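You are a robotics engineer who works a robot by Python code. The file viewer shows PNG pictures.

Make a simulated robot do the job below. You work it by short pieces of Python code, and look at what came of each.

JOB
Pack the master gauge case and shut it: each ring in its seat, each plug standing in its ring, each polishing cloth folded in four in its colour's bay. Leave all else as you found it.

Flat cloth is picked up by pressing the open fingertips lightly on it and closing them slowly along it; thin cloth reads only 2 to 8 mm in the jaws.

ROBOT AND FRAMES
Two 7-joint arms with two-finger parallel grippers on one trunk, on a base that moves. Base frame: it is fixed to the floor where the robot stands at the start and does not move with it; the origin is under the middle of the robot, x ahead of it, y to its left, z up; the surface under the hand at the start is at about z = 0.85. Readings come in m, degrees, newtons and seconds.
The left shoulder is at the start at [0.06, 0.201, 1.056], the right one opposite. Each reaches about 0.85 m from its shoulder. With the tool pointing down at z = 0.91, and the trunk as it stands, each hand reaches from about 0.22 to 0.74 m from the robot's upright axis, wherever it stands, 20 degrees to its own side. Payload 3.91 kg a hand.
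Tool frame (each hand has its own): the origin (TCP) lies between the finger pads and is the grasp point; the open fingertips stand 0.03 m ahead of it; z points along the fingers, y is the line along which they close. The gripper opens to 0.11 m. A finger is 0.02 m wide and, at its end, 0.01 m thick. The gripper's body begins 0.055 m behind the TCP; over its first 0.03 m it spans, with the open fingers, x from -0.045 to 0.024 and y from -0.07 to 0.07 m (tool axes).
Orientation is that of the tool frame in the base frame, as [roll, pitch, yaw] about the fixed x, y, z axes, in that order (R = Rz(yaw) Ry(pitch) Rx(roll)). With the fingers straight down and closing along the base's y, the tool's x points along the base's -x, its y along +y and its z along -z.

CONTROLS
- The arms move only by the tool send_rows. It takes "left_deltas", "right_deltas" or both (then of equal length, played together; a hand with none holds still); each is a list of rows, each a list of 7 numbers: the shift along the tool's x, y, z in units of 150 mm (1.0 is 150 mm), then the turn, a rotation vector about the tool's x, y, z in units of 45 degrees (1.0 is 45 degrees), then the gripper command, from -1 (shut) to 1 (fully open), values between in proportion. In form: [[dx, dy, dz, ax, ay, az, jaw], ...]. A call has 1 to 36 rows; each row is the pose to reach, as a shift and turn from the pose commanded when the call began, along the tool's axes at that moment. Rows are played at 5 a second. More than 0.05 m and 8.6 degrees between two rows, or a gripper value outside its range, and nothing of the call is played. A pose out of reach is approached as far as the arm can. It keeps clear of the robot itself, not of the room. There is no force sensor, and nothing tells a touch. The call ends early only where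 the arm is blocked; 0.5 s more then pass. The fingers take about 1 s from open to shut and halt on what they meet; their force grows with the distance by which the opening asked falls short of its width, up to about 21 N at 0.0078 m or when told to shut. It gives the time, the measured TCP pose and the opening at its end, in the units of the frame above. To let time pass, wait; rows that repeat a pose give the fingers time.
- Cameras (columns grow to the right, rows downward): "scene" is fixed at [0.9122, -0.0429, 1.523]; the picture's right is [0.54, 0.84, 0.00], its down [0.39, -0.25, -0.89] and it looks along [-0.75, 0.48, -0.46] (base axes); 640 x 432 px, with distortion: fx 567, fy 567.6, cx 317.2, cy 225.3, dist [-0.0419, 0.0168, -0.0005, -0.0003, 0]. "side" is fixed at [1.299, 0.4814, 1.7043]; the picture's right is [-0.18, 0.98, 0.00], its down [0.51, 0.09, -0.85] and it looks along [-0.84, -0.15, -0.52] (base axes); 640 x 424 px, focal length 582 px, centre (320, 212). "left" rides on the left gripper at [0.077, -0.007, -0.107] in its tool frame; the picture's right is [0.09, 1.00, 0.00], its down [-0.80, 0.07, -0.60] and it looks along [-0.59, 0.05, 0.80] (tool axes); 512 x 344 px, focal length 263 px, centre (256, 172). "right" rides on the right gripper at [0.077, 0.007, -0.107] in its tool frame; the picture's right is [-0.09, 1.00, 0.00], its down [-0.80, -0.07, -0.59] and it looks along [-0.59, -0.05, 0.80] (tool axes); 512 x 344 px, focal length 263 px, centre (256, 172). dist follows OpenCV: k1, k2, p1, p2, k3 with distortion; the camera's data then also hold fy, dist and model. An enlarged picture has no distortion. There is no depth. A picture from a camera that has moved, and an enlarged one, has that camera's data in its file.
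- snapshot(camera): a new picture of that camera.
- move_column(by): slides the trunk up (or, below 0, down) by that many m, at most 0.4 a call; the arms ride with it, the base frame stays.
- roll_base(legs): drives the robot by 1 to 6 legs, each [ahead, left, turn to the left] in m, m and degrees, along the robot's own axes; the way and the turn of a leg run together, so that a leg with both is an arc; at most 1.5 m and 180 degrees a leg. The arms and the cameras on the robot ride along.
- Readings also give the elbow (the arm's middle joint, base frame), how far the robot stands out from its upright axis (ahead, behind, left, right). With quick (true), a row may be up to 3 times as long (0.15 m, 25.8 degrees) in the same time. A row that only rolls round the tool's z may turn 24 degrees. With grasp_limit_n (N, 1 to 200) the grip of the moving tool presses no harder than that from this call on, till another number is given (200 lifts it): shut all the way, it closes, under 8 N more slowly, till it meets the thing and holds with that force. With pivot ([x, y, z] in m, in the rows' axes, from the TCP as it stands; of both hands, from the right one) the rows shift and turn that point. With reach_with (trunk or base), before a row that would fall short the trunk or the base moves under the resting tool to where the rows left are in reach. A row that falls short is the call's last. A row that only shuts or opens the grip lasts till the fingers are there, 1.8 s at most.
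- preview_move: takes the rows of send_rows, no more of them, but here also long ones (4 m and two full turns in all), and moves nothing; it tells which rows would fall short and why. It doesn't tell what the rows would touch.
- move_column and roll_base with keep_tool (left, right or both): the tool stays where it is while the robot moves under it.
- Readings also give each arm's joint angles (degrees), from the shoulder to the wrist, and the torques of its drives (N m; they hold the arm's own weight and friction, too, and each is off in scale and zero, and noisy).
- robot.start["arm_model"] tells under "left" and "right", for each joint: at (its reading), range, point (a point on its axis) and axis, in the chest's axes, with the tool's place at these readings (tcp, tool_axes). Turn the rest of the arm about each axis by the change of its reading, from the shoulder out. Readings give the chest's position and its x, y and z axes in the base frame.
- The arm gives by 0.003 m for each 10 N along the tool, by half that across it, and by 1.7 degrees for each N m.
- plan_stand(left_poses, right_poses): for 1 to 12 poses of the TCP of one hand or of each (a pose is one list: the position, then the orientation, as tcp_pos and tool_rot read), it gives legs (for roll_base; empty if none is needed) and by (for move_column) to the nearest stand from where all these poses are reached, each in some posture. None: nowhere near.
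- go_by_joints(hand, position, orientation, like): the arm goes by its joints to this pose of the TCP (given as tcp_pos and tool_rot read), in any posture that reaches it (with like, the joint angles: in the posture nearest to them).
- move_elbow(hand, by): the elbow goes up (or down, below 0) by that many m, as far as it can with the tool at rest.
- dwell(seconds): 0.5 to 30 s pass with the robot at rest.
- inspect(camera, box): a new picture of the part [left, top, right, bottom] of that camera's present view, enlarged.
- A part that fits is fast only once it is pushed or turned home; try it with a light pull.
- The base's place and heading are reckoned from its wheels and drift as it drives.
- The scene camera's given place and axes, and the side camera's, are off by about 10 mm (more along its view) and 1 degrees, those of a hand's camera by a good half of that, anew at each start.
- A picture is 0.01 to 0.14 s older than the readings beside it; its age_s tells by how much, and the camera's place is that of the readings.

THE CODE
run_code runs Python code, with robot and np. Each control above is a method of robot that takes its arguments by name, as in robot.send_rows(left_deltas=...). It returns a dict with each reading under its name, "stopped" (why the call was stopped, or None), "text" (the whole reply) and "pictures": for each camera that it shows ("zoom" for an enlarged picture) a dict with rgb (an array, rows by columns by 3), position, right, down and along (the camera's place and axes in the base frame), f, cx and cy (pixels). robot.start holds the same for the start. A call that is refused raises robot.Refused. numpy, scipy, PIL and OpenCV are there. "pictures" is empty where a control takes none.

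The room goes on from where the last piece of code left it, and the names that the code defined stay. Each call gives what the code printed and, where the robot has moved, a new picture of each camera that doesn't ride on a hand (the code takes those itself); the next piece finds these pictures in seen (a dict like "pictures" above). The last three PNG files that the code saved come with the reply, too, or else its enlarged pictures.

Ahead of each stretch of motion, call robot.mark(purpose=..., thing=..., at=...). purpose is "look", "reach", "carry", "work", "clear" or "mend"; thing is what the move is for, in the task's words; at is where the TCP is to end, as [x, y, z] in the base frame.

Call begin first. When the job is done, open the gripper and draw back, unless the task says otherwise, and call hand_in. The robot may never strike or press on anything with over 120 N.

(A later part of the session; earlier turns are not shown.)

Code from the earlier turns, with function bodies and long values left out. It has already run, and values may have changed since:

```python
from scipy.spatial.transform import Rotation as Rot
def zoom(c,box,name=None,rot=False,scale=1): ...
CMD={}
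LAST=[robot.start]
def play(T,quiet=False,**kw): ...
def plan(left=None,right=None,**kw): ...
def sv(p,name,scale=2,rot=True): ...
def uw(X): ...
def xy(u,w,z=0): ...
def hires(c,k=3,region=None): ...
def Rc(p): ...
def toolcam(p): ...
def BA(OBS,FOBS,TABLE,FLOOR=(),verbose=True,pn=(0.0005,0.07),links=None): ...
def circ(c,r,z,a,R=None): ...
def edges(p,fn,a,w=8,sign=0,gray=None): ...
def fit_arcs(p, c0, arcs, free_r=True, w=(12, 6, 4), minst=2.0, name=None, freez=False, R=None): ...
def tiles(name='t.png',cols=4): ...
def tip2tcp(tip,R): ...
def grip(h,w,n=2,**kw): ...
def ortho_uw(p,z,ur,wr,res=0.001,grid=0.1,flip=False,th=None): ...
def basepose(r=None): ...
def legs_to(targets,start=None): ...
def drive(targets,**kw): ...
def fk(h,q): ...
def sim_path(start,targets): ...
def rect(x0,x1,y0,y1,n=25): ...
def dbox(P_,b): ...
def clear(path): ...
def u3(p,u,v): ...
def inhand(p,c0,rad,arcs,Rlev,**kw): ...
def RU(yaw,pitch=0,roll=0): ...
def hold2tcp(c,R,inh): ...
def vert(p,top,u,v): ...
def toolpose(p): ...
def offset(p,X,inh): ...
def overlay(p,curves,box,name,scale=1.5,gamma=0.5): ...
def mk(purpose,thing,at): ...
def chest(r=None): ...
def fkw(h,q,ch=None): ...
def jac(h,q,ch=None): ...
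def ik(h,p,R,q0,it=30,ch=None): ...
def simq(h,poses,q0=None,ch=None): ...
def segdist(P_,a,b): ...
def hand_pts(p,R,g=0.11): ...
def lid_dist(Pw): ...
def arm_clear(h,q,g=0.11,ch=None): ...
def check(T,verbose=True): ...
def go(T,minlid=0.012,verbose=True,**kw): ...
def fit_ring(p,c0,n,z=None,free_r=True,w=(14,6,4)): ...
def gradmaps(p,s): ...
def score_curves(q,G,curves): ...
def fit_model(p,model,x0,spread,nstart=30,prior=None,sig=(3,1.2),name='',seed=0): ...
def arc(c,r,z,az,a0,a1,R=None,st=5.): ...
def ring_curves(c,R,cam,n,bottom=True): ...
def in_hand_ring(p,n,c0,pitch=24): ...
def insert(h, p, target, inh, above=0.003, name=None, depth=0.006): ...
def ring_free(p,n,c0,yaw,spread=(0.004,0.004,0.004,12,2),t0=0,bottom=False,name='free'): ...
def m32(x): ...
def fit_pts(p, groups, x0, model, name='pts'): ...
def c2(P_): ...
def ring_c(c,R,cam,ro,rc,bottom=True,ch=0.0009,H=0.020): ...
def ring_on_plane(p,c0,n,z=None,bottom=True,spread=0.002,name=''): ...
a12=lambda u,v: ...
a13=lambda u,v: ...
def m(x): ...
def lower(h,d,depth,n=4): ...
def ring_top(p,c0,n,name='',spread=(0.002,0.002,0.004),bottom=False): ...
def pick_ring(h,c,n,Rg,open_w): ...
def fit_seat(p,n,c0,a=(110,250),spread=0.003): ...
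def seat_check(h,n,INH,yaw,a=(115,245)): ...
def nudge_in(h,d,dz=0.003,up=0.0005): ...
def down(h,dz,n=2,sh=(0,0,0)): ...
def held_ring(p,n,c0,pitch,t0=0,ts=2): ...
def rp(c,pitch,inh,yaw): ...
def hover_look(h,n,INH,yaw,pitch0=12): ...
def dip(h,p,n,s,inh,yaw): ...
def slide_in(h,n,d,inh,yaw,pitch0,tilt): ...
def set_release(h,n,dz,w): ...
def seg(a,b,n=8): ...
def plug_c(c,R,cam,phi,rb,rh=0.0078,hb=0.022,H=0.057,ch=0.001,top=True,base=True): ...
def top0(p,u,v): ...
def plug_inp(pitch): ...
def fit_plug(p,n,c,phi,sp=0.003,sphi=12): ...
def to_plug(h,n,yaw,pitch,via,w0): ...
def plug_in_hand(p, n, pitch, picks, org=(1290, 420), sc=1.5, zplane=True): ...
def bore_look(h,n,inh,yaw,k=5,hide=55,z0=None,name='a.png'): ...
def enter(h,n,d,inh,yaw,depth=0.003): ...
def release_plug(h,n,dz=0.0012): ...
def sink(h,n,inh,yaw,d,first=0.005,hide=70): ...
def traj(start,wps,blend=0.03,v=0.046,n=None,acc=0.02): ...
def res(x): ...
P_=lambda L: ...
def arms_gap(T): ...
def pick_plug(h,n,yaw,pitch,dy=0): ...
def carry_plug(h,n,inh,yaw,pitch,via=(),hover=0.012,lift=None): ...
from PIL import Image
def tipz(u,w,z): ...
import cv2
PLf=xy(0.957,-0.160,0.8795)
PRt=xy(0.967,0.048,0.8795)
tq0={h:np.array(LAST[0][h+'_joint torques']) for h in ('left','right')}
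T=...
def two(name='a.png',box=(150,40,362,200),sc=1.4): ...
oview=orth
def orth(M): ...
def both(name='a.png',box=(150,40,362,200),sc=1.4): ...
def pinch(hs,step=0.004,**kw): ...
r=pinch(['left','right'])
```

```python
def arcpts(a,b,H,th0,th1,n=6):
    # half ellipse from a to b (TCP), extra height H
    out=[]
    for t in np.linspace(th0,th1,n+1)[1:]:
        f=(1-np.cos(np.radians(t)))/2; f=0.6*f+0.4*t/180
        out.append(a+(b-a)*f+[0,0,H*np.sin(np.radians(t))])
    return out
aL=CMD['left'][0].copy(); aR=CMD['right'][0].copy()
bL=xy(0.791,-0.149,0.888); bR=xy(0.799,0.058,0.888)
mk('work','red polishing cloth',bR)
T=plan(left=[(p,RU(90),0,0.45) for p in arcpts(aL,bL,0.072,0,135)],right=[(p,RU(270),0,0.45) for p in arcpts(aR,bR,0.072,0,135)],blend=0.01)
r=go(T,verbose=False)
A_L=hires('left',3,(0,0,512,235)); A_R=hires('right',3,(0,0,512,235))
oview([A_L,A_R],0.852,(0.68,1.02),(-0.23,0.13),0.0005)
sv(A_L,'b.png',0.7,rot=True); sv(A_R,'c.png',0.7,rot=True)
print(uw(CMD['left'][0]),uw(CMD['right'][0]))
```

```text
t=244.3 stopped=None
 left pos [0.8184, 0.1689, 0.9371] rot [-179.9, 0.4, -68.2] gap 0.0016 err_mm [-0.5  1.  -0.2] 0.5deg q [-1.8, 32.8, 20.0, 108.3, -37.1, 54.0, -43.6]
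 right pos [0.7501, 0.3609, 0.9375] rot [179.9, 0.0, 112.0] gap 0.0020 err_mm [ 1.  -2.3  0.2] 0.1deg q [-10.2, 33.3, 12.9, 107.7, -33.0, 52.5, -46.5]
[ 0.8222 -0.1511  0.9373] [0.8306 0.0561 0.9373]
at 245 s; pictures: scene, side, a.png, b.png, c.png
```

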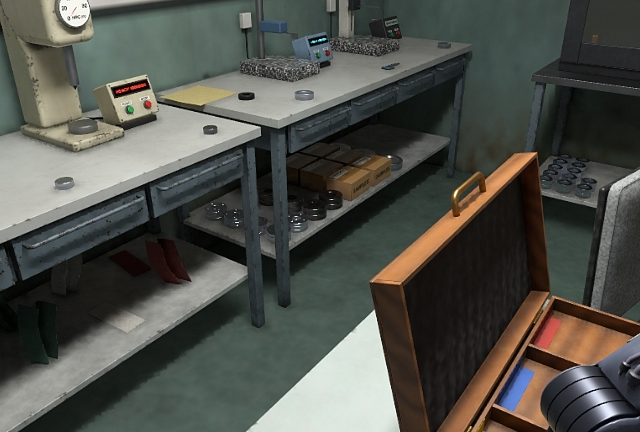

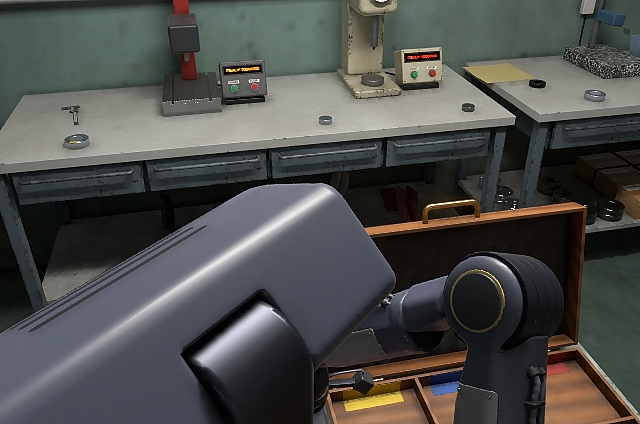

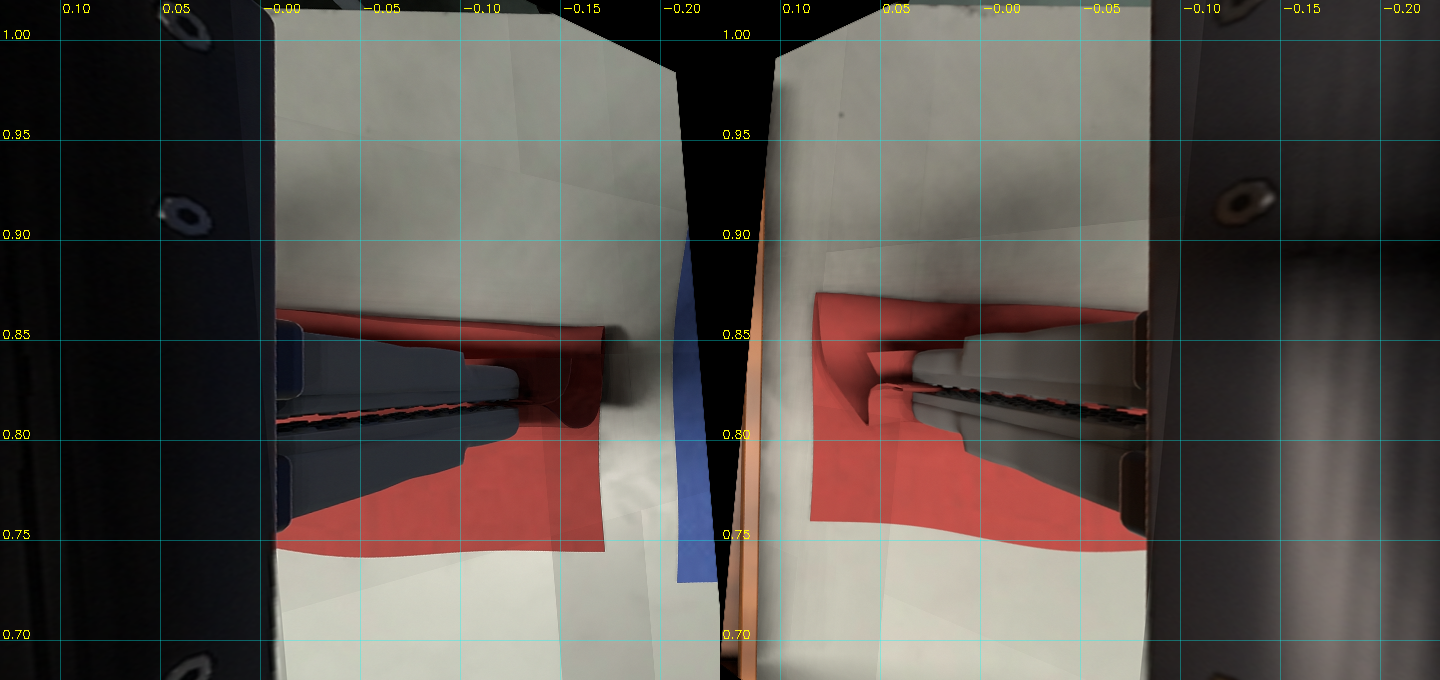

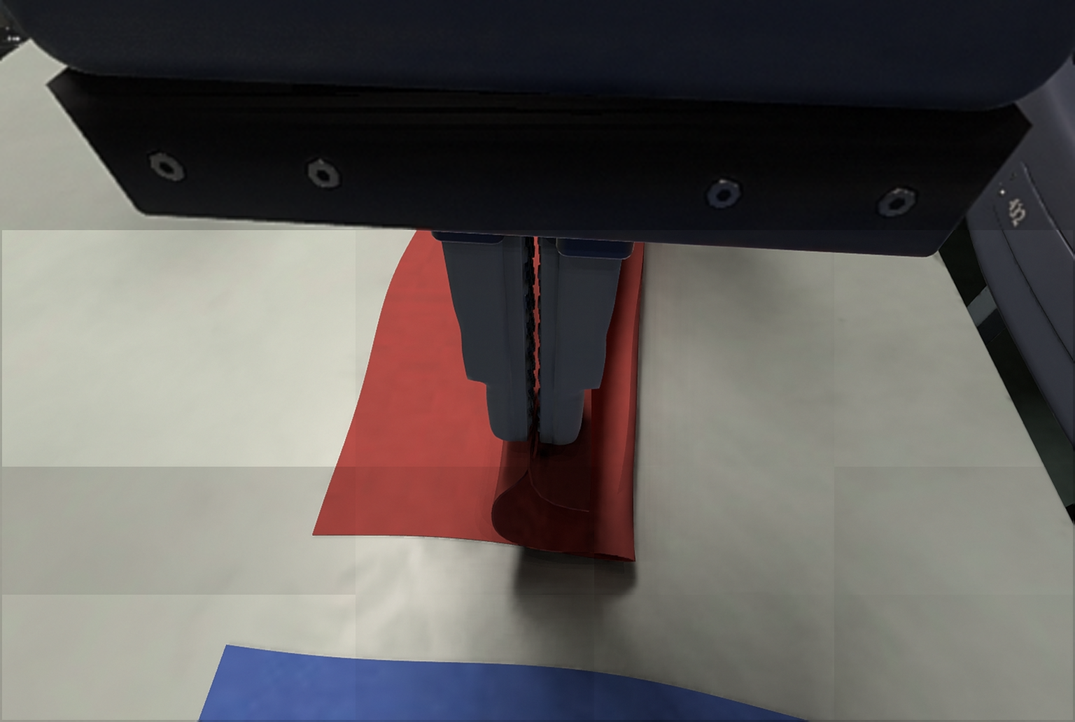

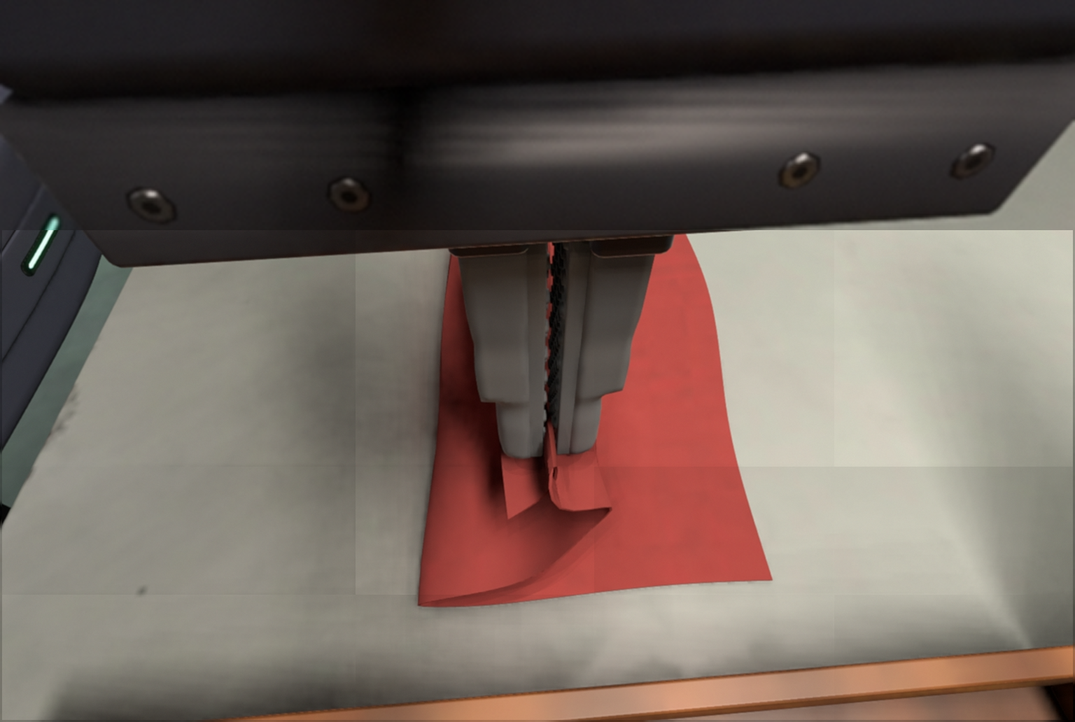

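```python
Uv=xy(1,0,0); Wv=xy(0,1,0)
def lean(R,d,a):
    # tilt so that the fingers point a degrees toward horizontal direction d
    ax=np.cross([0,0,-1.0],d); return Rot.from_rotvec(ax/np.linalg.norm(ax)*np.radians(a)).as_matrix()@R
def tp(u,w,z,R): return xy(u,w,z)-R[:,2]*0.03
for a in (35,45,50,55):
    RL=lean(RU(90),Uv,a); RR=lean(RU(270),Uv,a)
    T=plan(left=[(tp(0.818,-0.149,0.872,RL),RL,0,0.6)],right=[(tp(0.832,0.058,0.872,RR),RR,0,0.6)])
    print(a); check(T); print(arms_gap(T), hand_pts(*T['right'][-1][:2])[:,2].min())
A=hires('right',6,(200,60,320,170)); B=hires('left',6,(200,60,320,170))
Image.fromarray(np.hstack([B['rgb'][360:1020,1200:1920][::-1,::-1],A['rgb'][360:1020,1200:1920][::-1,::-1]])).point(lambda v:int(255*(v/255)**0.6)).save('a.png')
```

```text
35
left end q [  2.  58.  20.  77. -23.  88. -58.] margins [127.  60. 126.  45. 128.  27. 114.] lid 0.217 elbow [ 0.9  -0.31  1.22] maxstep 5
right end q [ -4.  57.  14.  78. -19.  87. -61.] margins [120.  61. 133.  46. 132.  28. 111.] lid 0.037 elbow [0.91 0.21 1.24] maxstep 5
9 rows: every row is in reach
0.09734742461700893 0.8335703787644799
45
left end q [  2.  64.  19.  68. -20.  99. -60.] margins [127.  54. 126.  45. 128.  16. 112.] lid 0.212 elbow [ 0.88 -0.3   1.19] maxstep 5
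right end q [ -3.  64.  14.  69. -16.  98. -63.] margins [120.  54. 133.  46. 132.  17. 109.] lid 0.012 elbow [0.89 0.2  1.2 ] maxstep 5
11 rows: every row is in reach
0.09734698275605602 0.8246238456605013
50
left end q [  2.  68.  19.  63. -19. 105. -61.] margins [127.  50. 126.  46. 128.  10. 111.] lid 0.211 elbow [ 0.87 -0.3   1.17] maxstep 5
right end q [ -3.  67.  13.  65. -15. 103. -63.] margins [120.  51. 133.  46. 132.  12. 109.] lid 0.006 elbow [0.88 0.19 1.19] maxstep 5
12 rows: every row is in reach
0.09734682570280598 0.8206750223110284
55
left end q [  2.  71.  19.  58. -17. 110. -61.] margins [127.  47. 126.  46. 128.   5. 111.] lid 0.211 elbow [ 0.86 -0.29  1.16] maxstep 5
right end q [ -3.  71.  13.  60. -14. 109. -64.] margins [120.  47. 133.  46. 132.   6. 108.] lid 0.000 elbow [0.87 0.19 1.17] maxstep 5
13 rows: every row is in reach
0.09734669599745122 0.8171168130326375
at 245 s; pictures: scene, side, a.png
```

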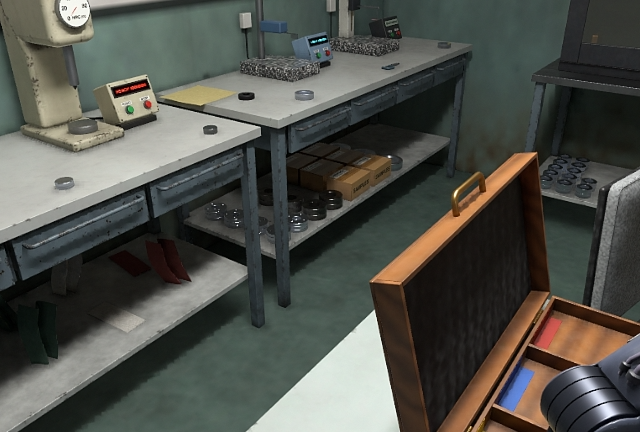

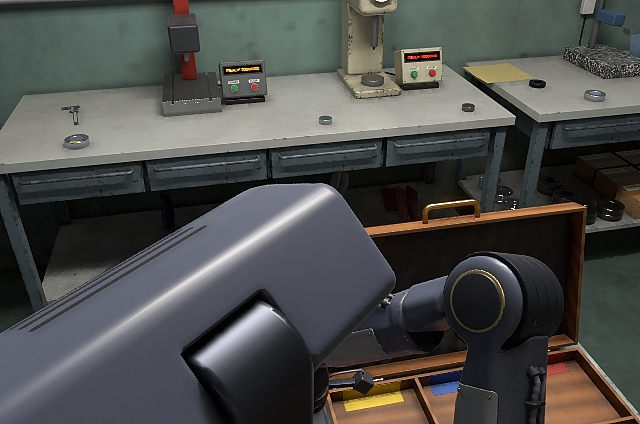

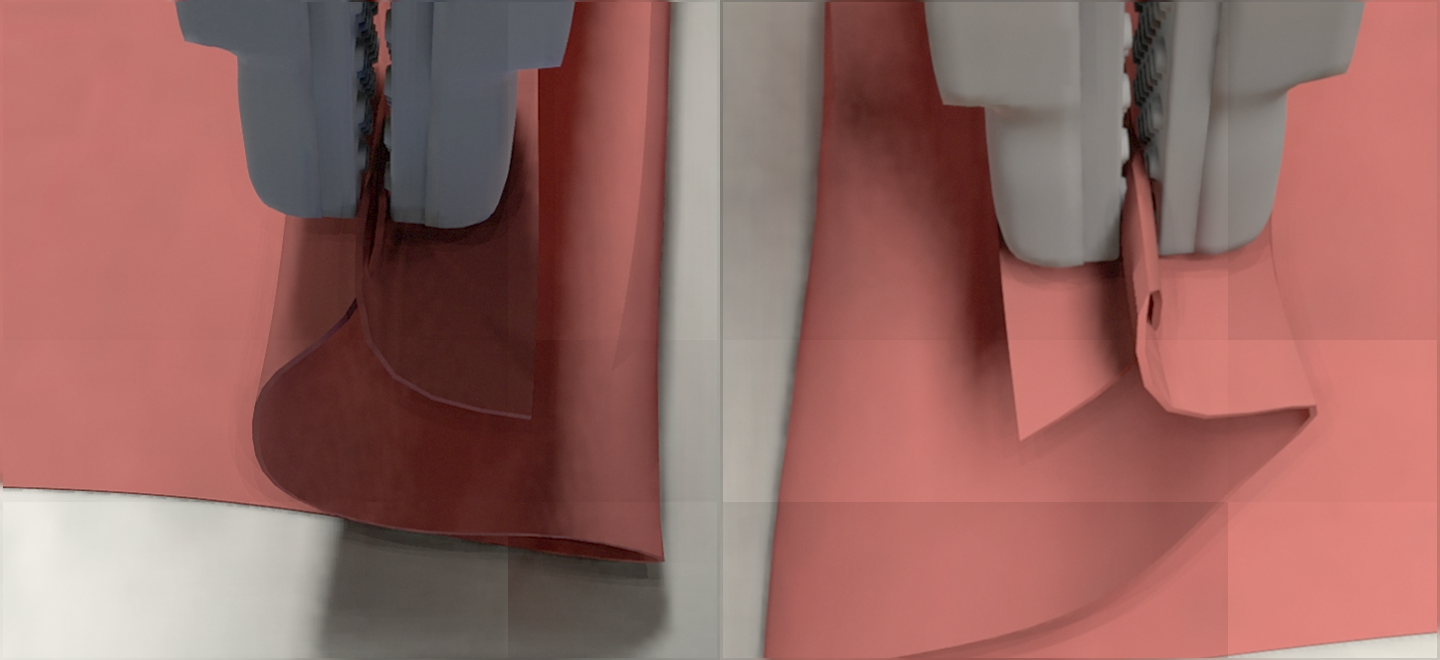

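```python
RL=lean(RU(90),Uv,40); RR=lean(RU(270),Uv,40)
T=plan(left=[(tp(0.838,-0.149,0.897,RL),RL,0,0.8)],right=[(tp(0.850,0.058,0.897,RR),RR,0,0.8)])
r=go(T)
A_L=hires('left',3,(0,0,512,235)); A_R=hires('right',3,(0,0,512,235))
oview([A_L,A_R],0.852,(0.68,1.02),(-0.23,0.13),0.0005)
def gam(name,g=0.65):
    Image.open(name).convert('RGB').point(lambda v:int(255*(v/255)**g)).save(name)
sv(A_L,'b.png',0.7,rot=True); sv(A_R,'c.png',0.7,rot=True); gam('b.png'); gam('c.png')
```

```text
left end q [  2.  56.  20.  78. -20.  93. -58.] margins [127.  62. 126.  45. 128.  22. 114.] lid 0.218 elbow [ 0.9  -0.32  1.23] maxstep 6
right end q [ -4.  56.  15.  79. -16.  92. -61.] margins [120.  62. 132.  46. 132.  23. 111.] lid 0.040 elbow [0.91 0.21 1.24] maxstep 6
8 rows: every row is in reach
t=246.6 stopped=None
 left pos [0.8152, 0.1681, 0.9206] rot [-140.0, 0.4, -67.9] gap 0.0016 err_mm [ 0.3 -0.4  0.6] 0.4deg q [2.2, 55.5, 20.5, 78.5, -19.5, 93.2, -57.8]
 right pos [0.7482, 0.3634, 0.9195] rot [139.9, 0.5, 111.9] gap 0.0020 err_mm [-0.3 -1.6 -0.5] 0.5deg q [-3.5, 55.1, 14.7, 79.3, -16.2, 91.9, -61.0]
at 247 s; pictures: scene, side, a.png, b.png, c.png
```

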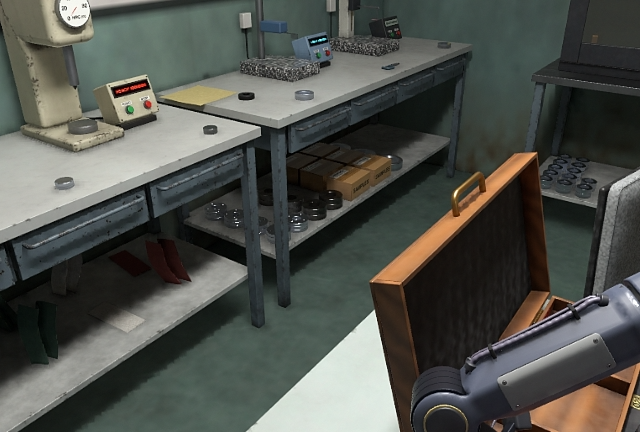

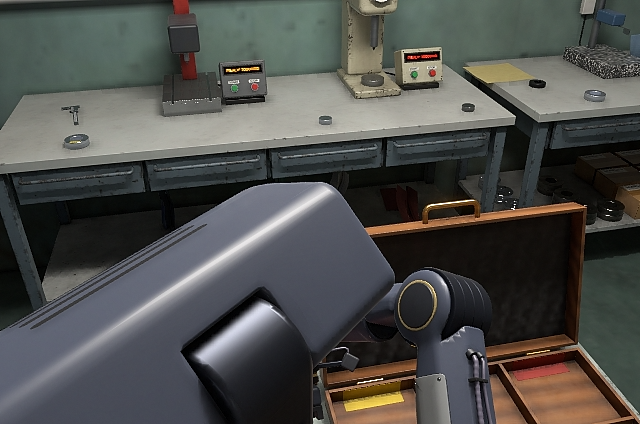

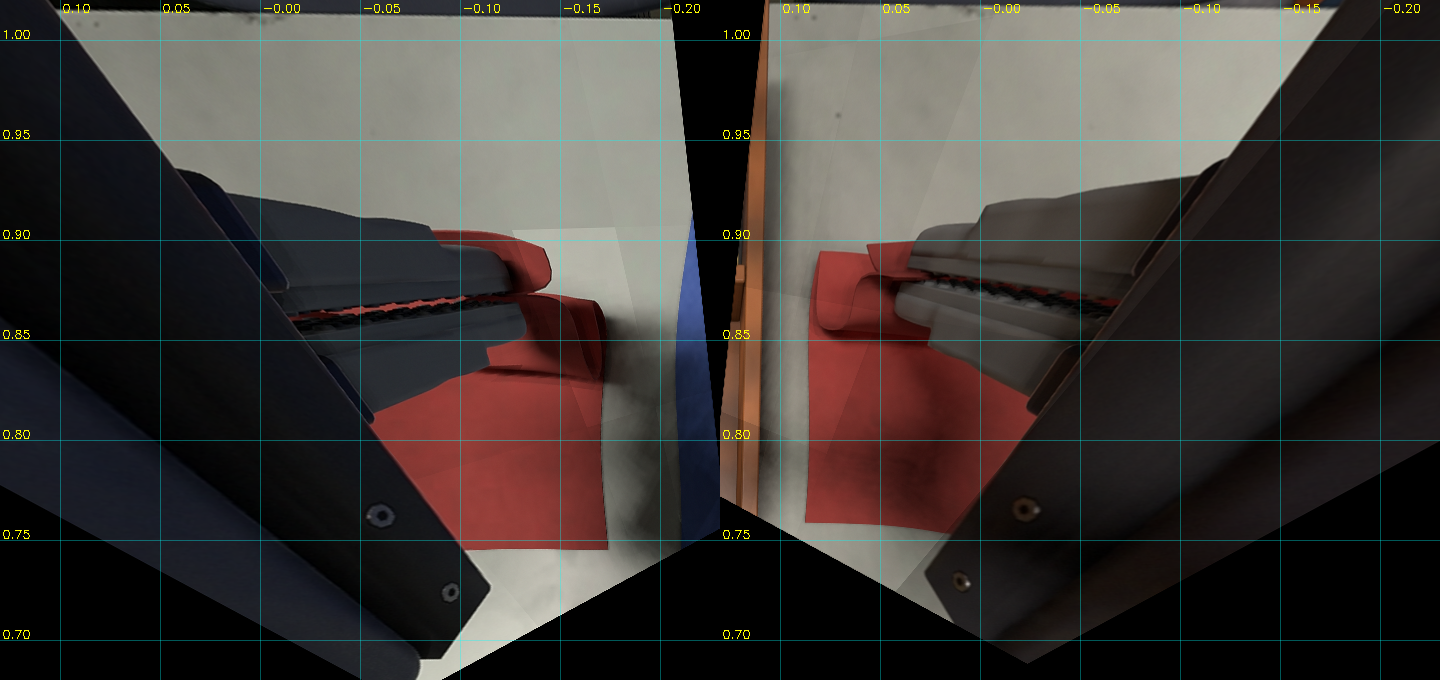

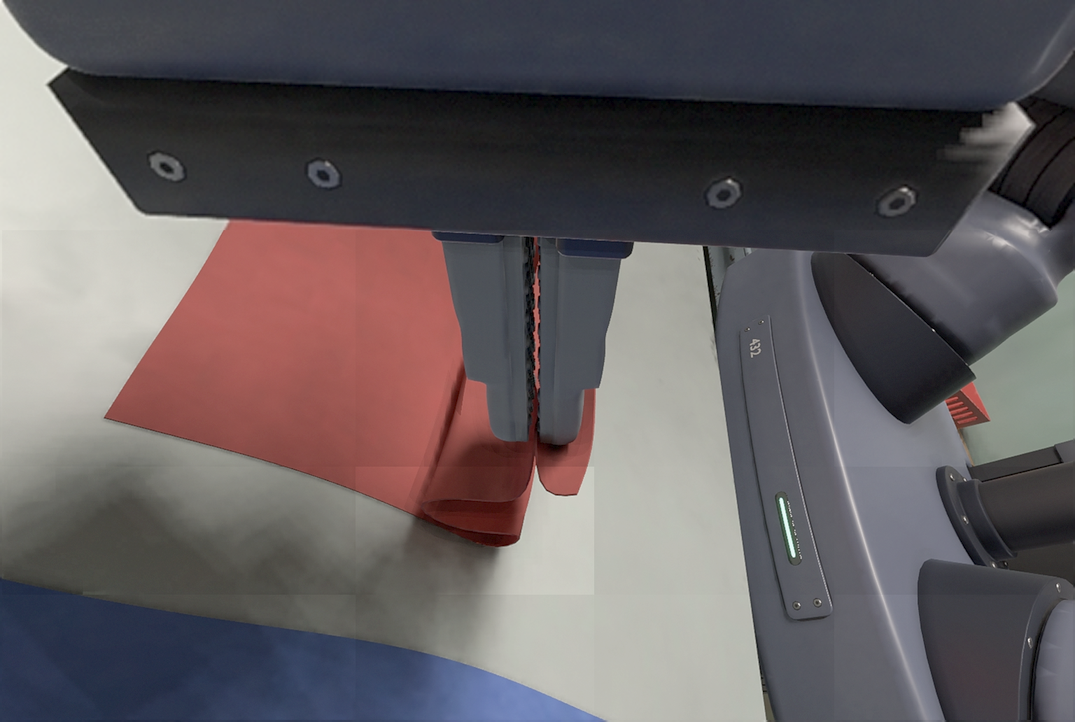

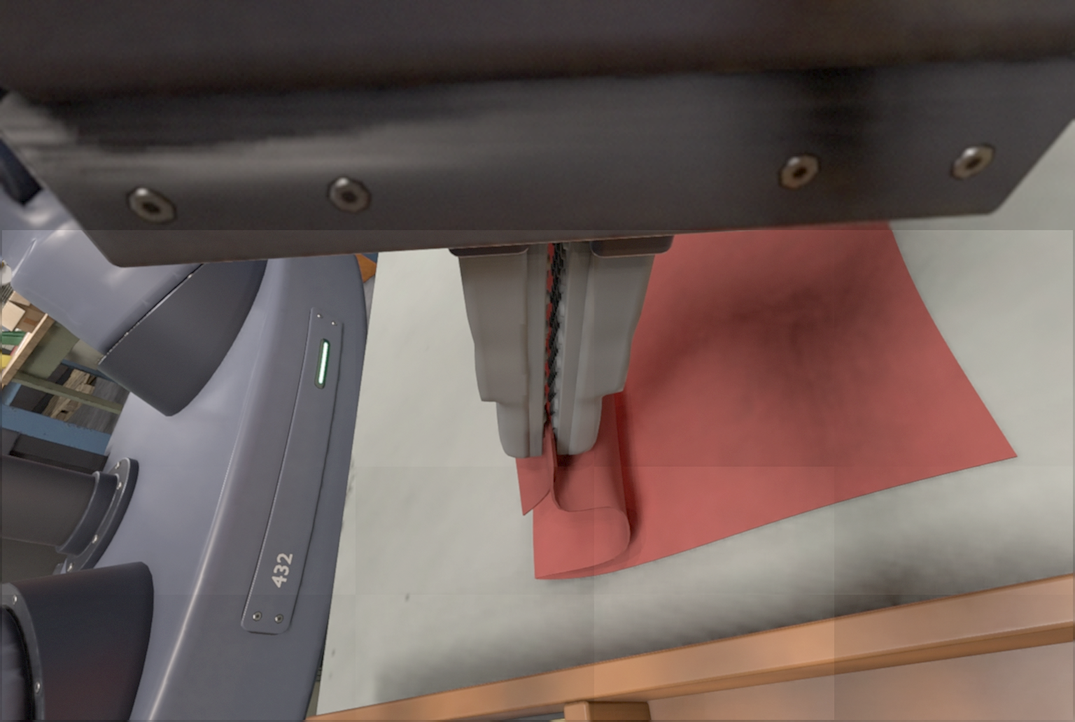

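```python
T=plan(left=[(tp(0.834,-0.149,0.880,RL),RL,0,0.25),(tp(0.805,-0.149,0.873,RL),RL,0,0.25)],right=[(tp(0.843,0.058,0.880,RR),RR,0,0.25),(tp(0.819,0.058,0.873,RR),RR,0,0.25)],blend=0.008)
r=go(T)
def look2(ur=(0.68,1.02),wr=(-0.23,0.13),z=0.852,hs=('left','right')):
    global A_L,A_R
    ps=[]
    for h,nm in zip(hs,('b.png','c.png')):
        p=hires(h,3,(0,0,512,235)); ps.append(p); sv(p,nm,0.7,rot=True); gam(nm)
        if h=='left': A_L=p
        else: A_R=p
    oview(ps,z,ur,wr,0.0005)
look2()
```

```text
left end q [  2.  62.  19.  69. -22.  96. -60.] margins [127.  56. 127.  67. 142.  19. 112.] lid 0.212 elbow [ 0.88 -0.3   1.2 ] maxstep 3
right end q [ -4.  62.  14.  70. -18.  94. -63.] margins [125.  56. 133.  68. 146.  21. 109.] lid 0.016 elbow [0.89 0.2  1.21] maxstep 3
5 rows: every row is in reach
t=248.2 stopped=None
 left pos [0.7847, 0.1552, 0.8952] rot [-140.0, 0.4, -67.9] gap 0.0016 err_mm [ 0.4 -1.  -0.8] 0.4deg q [1.7, 62.1, 19.2, 69.0, -21.3, 95.5, -60.4]
 right pos [0.7208, 0.3527, 0.8953] rot [140.1, 0.5, 112.0] gap 0.0020 err_mm [ 1.  -0.7 -0.7] 0.5deg q [-3.4, 61.3, 13.7, 70.5, -17.7, 94.1, -63.2]
at 248 s; pictures: scene, side, b.png, c.png, a.png
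```

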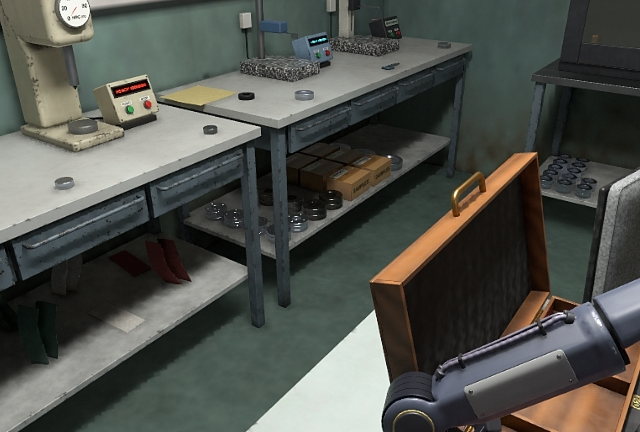

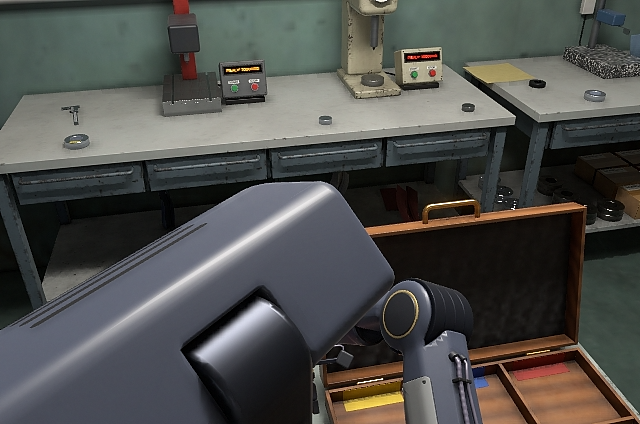

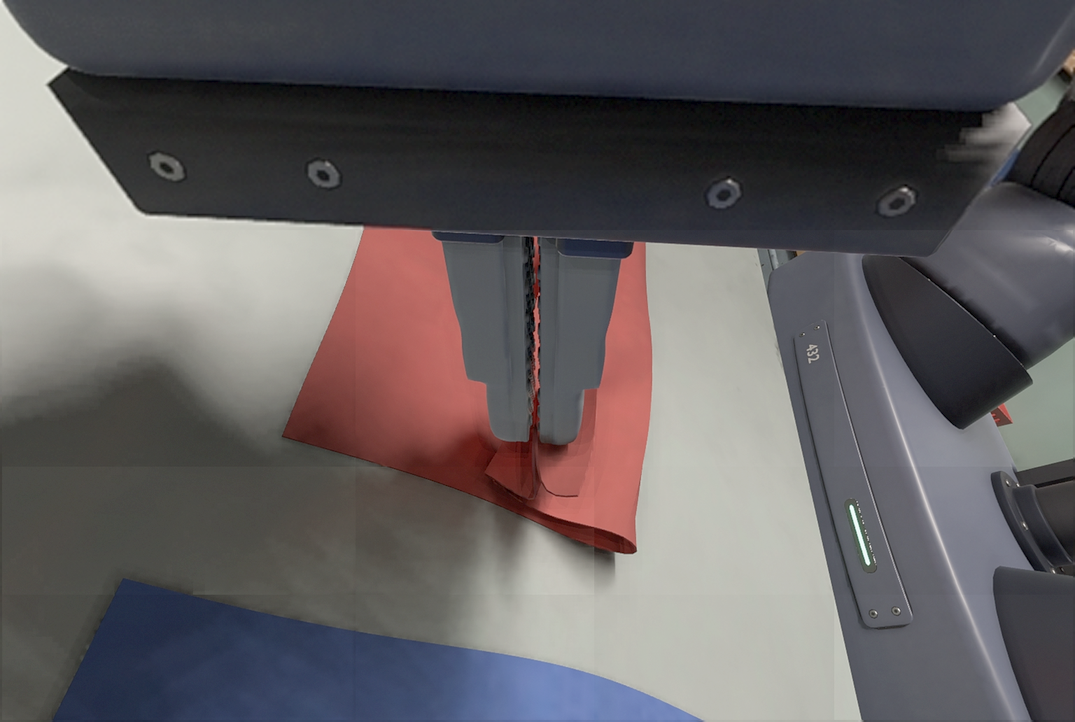

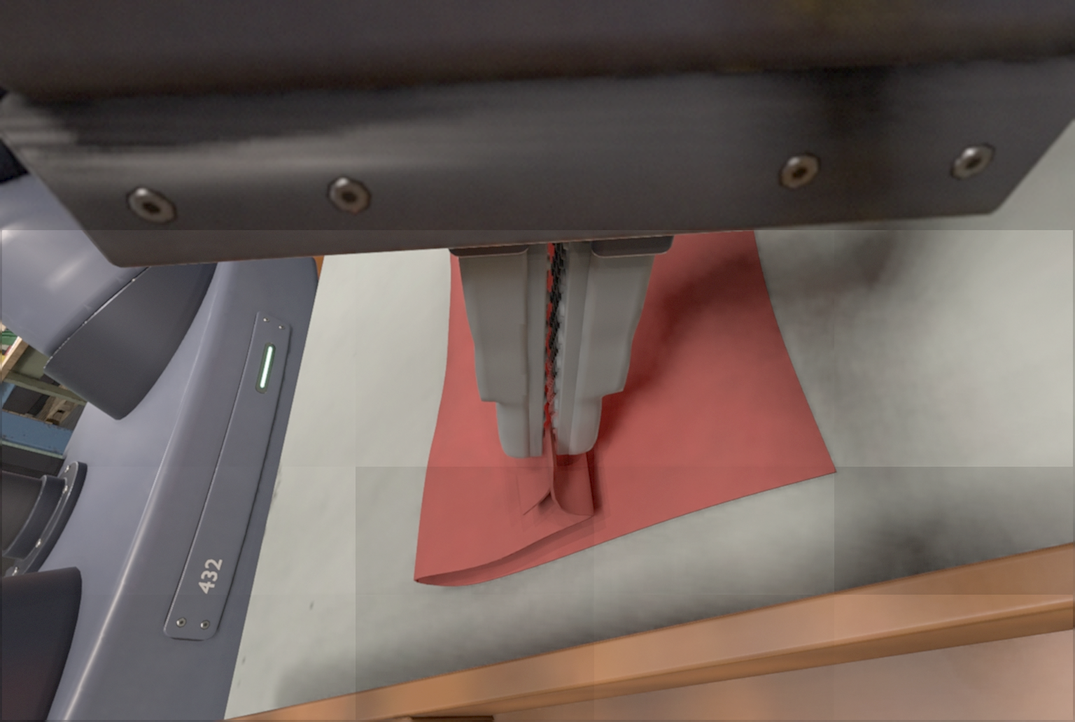

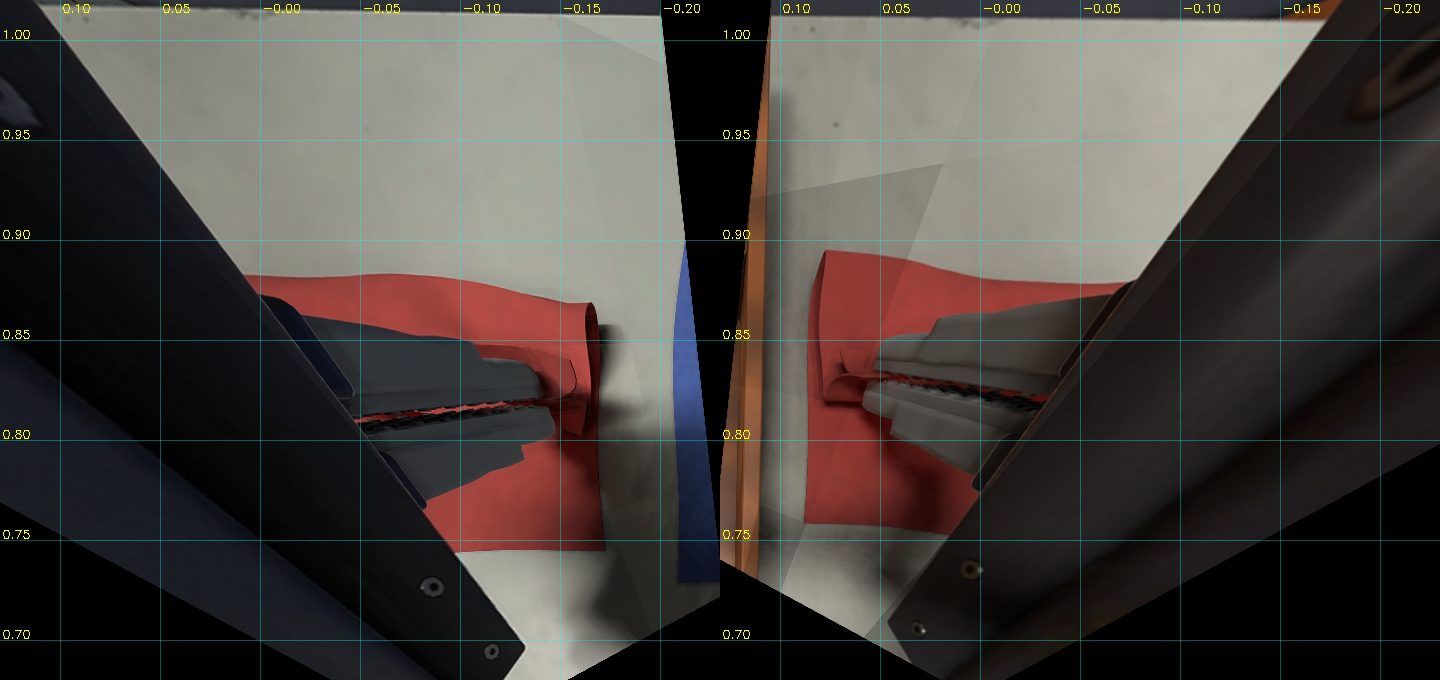

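```python
mk('clear','red polishing cloth',xy(0.80,0.058,0.96))
r=play({h:[(CMD[h][0],CMD[h][1],0.018)] for h in ('left','right')},quiet=True)
RL2=lean(RU(90),Uv,25); RR2=lean(RU(270),Uv,25)
T=plan(left=[(tp(0.778,-0.149,0.882,RL2),RL2,0.018,0.5),(xy(0.785,-0.149,0.965),RU(90),0.018,0.8)],right=[(tp(0.792,0.058,0.882,RR2),RR2,0.018,0.5),(xy(0.80,0.058,0.965),RU(270),0.018,0.8)],blend=0.012)
r=go(T,minlid=0.008)
look2()
```

```text
left end q [ -3.  34.  20.  99. -35.  61. -48.] margins [126.  57. 127.  53. 129.  21. 112.] lid 0.213 elbow [ 0.99 -0.33  1.32] maxstep 6
right end q [-10.  34.  13. 100. -31.  59. -51.] margins [119.  57. 133.  52. 133.  22. 109.] lid 0.018 elbow [1.01 0.23 1.33] maxstep 6
10 rows: every row is in reach
t=251.5 stopped=None
 left pos [0.7839, 0.1542, 0.9651] rot [-179.9, 0.3, -67.9] gap 0.0180 err_mm [ 0.2 -1.7  0.1] 0.3deg q [-1.5, 34.3, 21.2, 98.7, -35.1, 61.3, -47.9]
 right pos [0.7194, 0.3537, 0.9635] rot [-179.9, 0.0, 112.1] gap 0.0182 err_mm [-0.6  0.2 -1.5] 0.1deg q [-9.7, 33.5, 13.3, 100.0, -30.9, 58.9, -51.2]
at 251 s; pictures: scene, side, b.png, c.png, a.png
```

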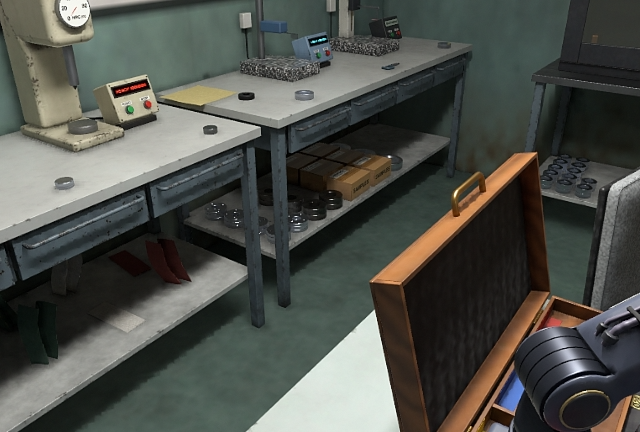

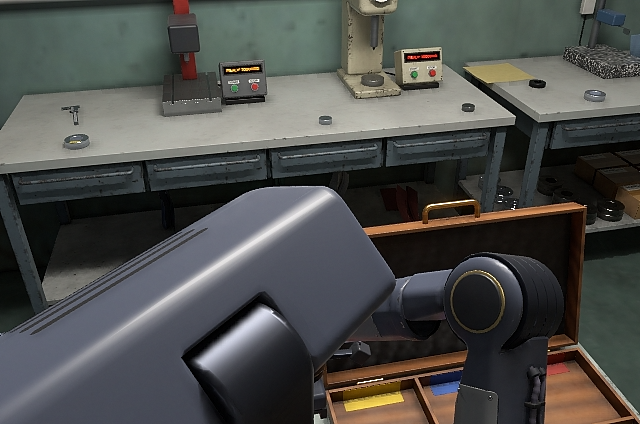

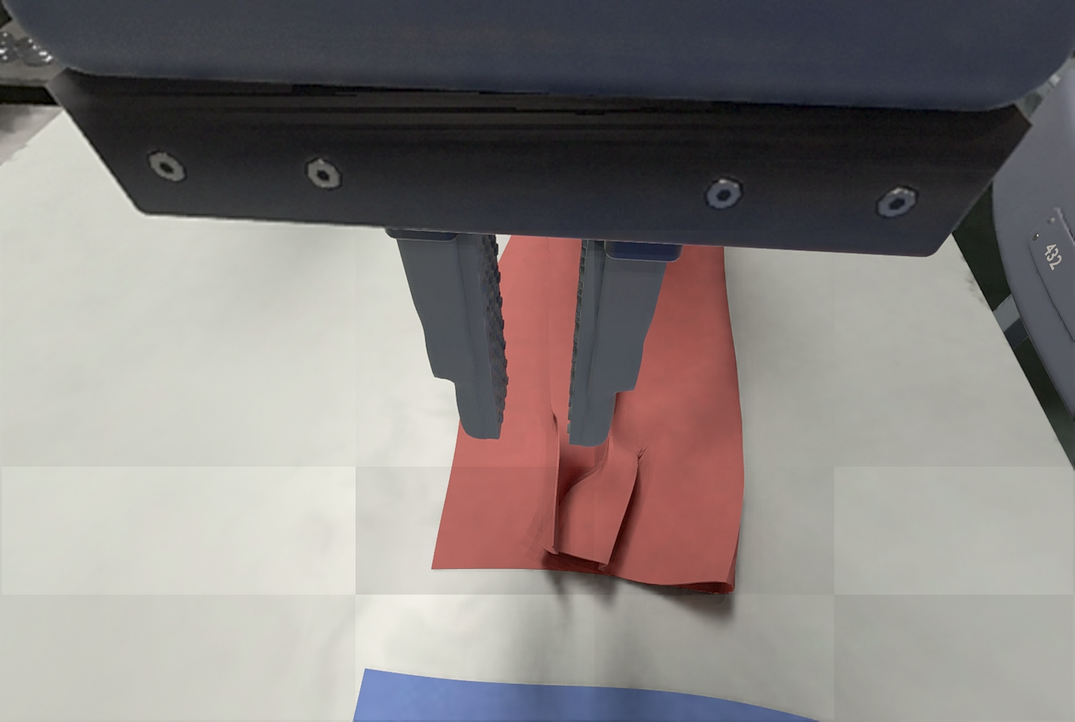

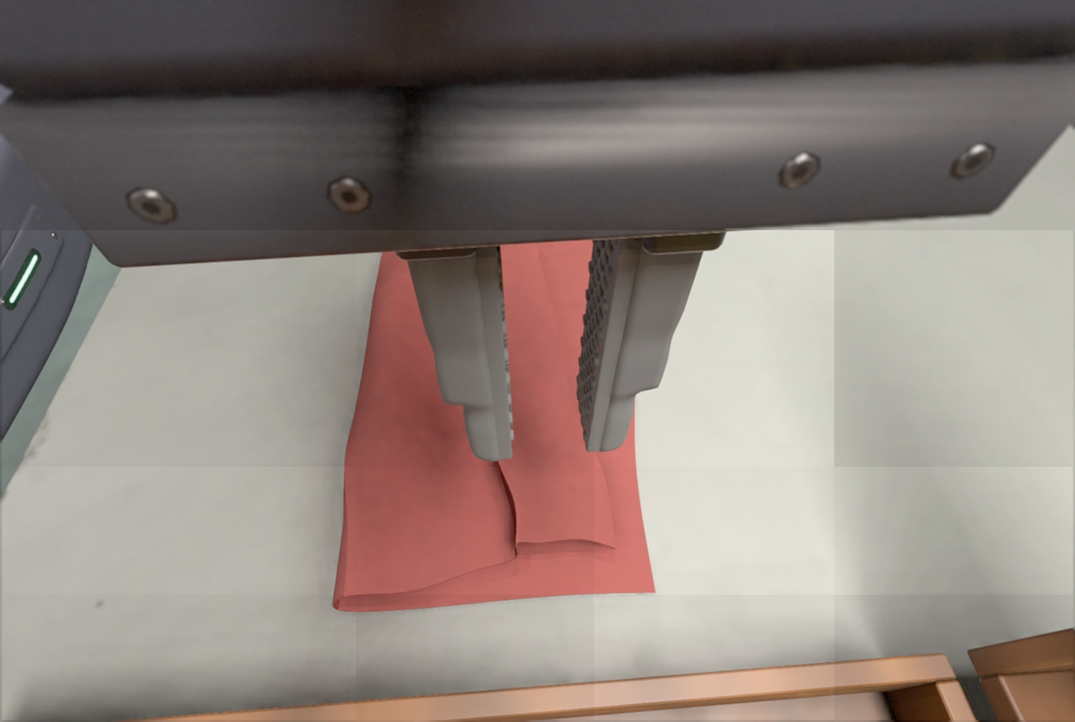

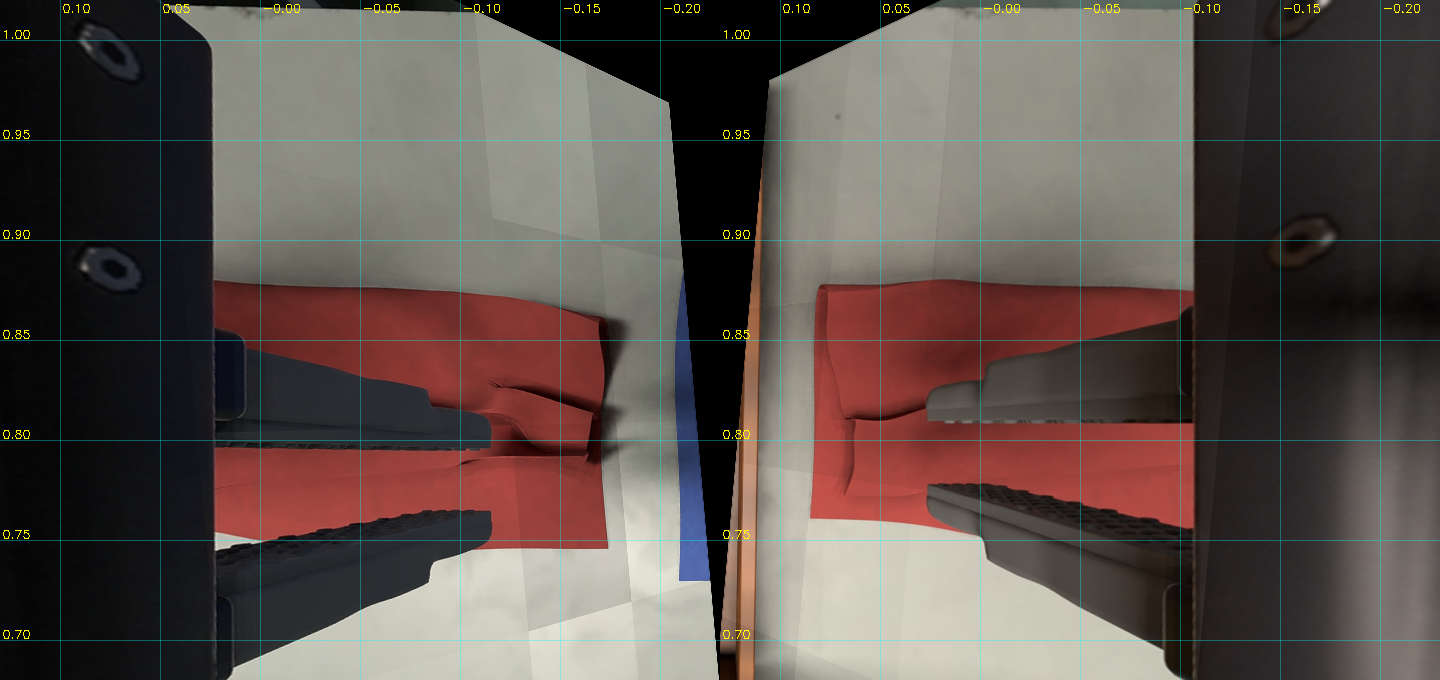

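```python
def zcrop(h,box,k=6,g=0.6):
    p=hires(h,k,box); a=p['rgb'][box[1]*k:box[3]*k,box[0]*k:box[2]*k][::-1,::-1]
    return p,a
def enh(a):
    a=a.astype(float); r_=a[...,0] if a[...,0].mean()>a[...,2].mean() else a[...,2]
    return a
pB,a1=zcrop('left',(150,50,320,170)); pA,a2=zcrop('right',(185,45,355,165))
Image.fromarray(a1).point(lambda v:int(min(255,255*(v/170)**0.9))).save('a.png'); Image.fromarray(a2).point(lambda v:int(min(255,255*(v/200)**1.1))).save('b.png')
im=np.hstack([ortho_uw(p,0.854,(0.72,0.90),(-0.2,0.11),0.0004,0.05) for p in (A_L,A_R)])
g_=im[...,0].astype(np.uint8); cl=cv2.createCLAHE(6.0,(8,3)).apply(g_); Image.fromarray(cl).save('c.png')
```

```text
at 251 s; pictures: a.png, b.png, c.png
```

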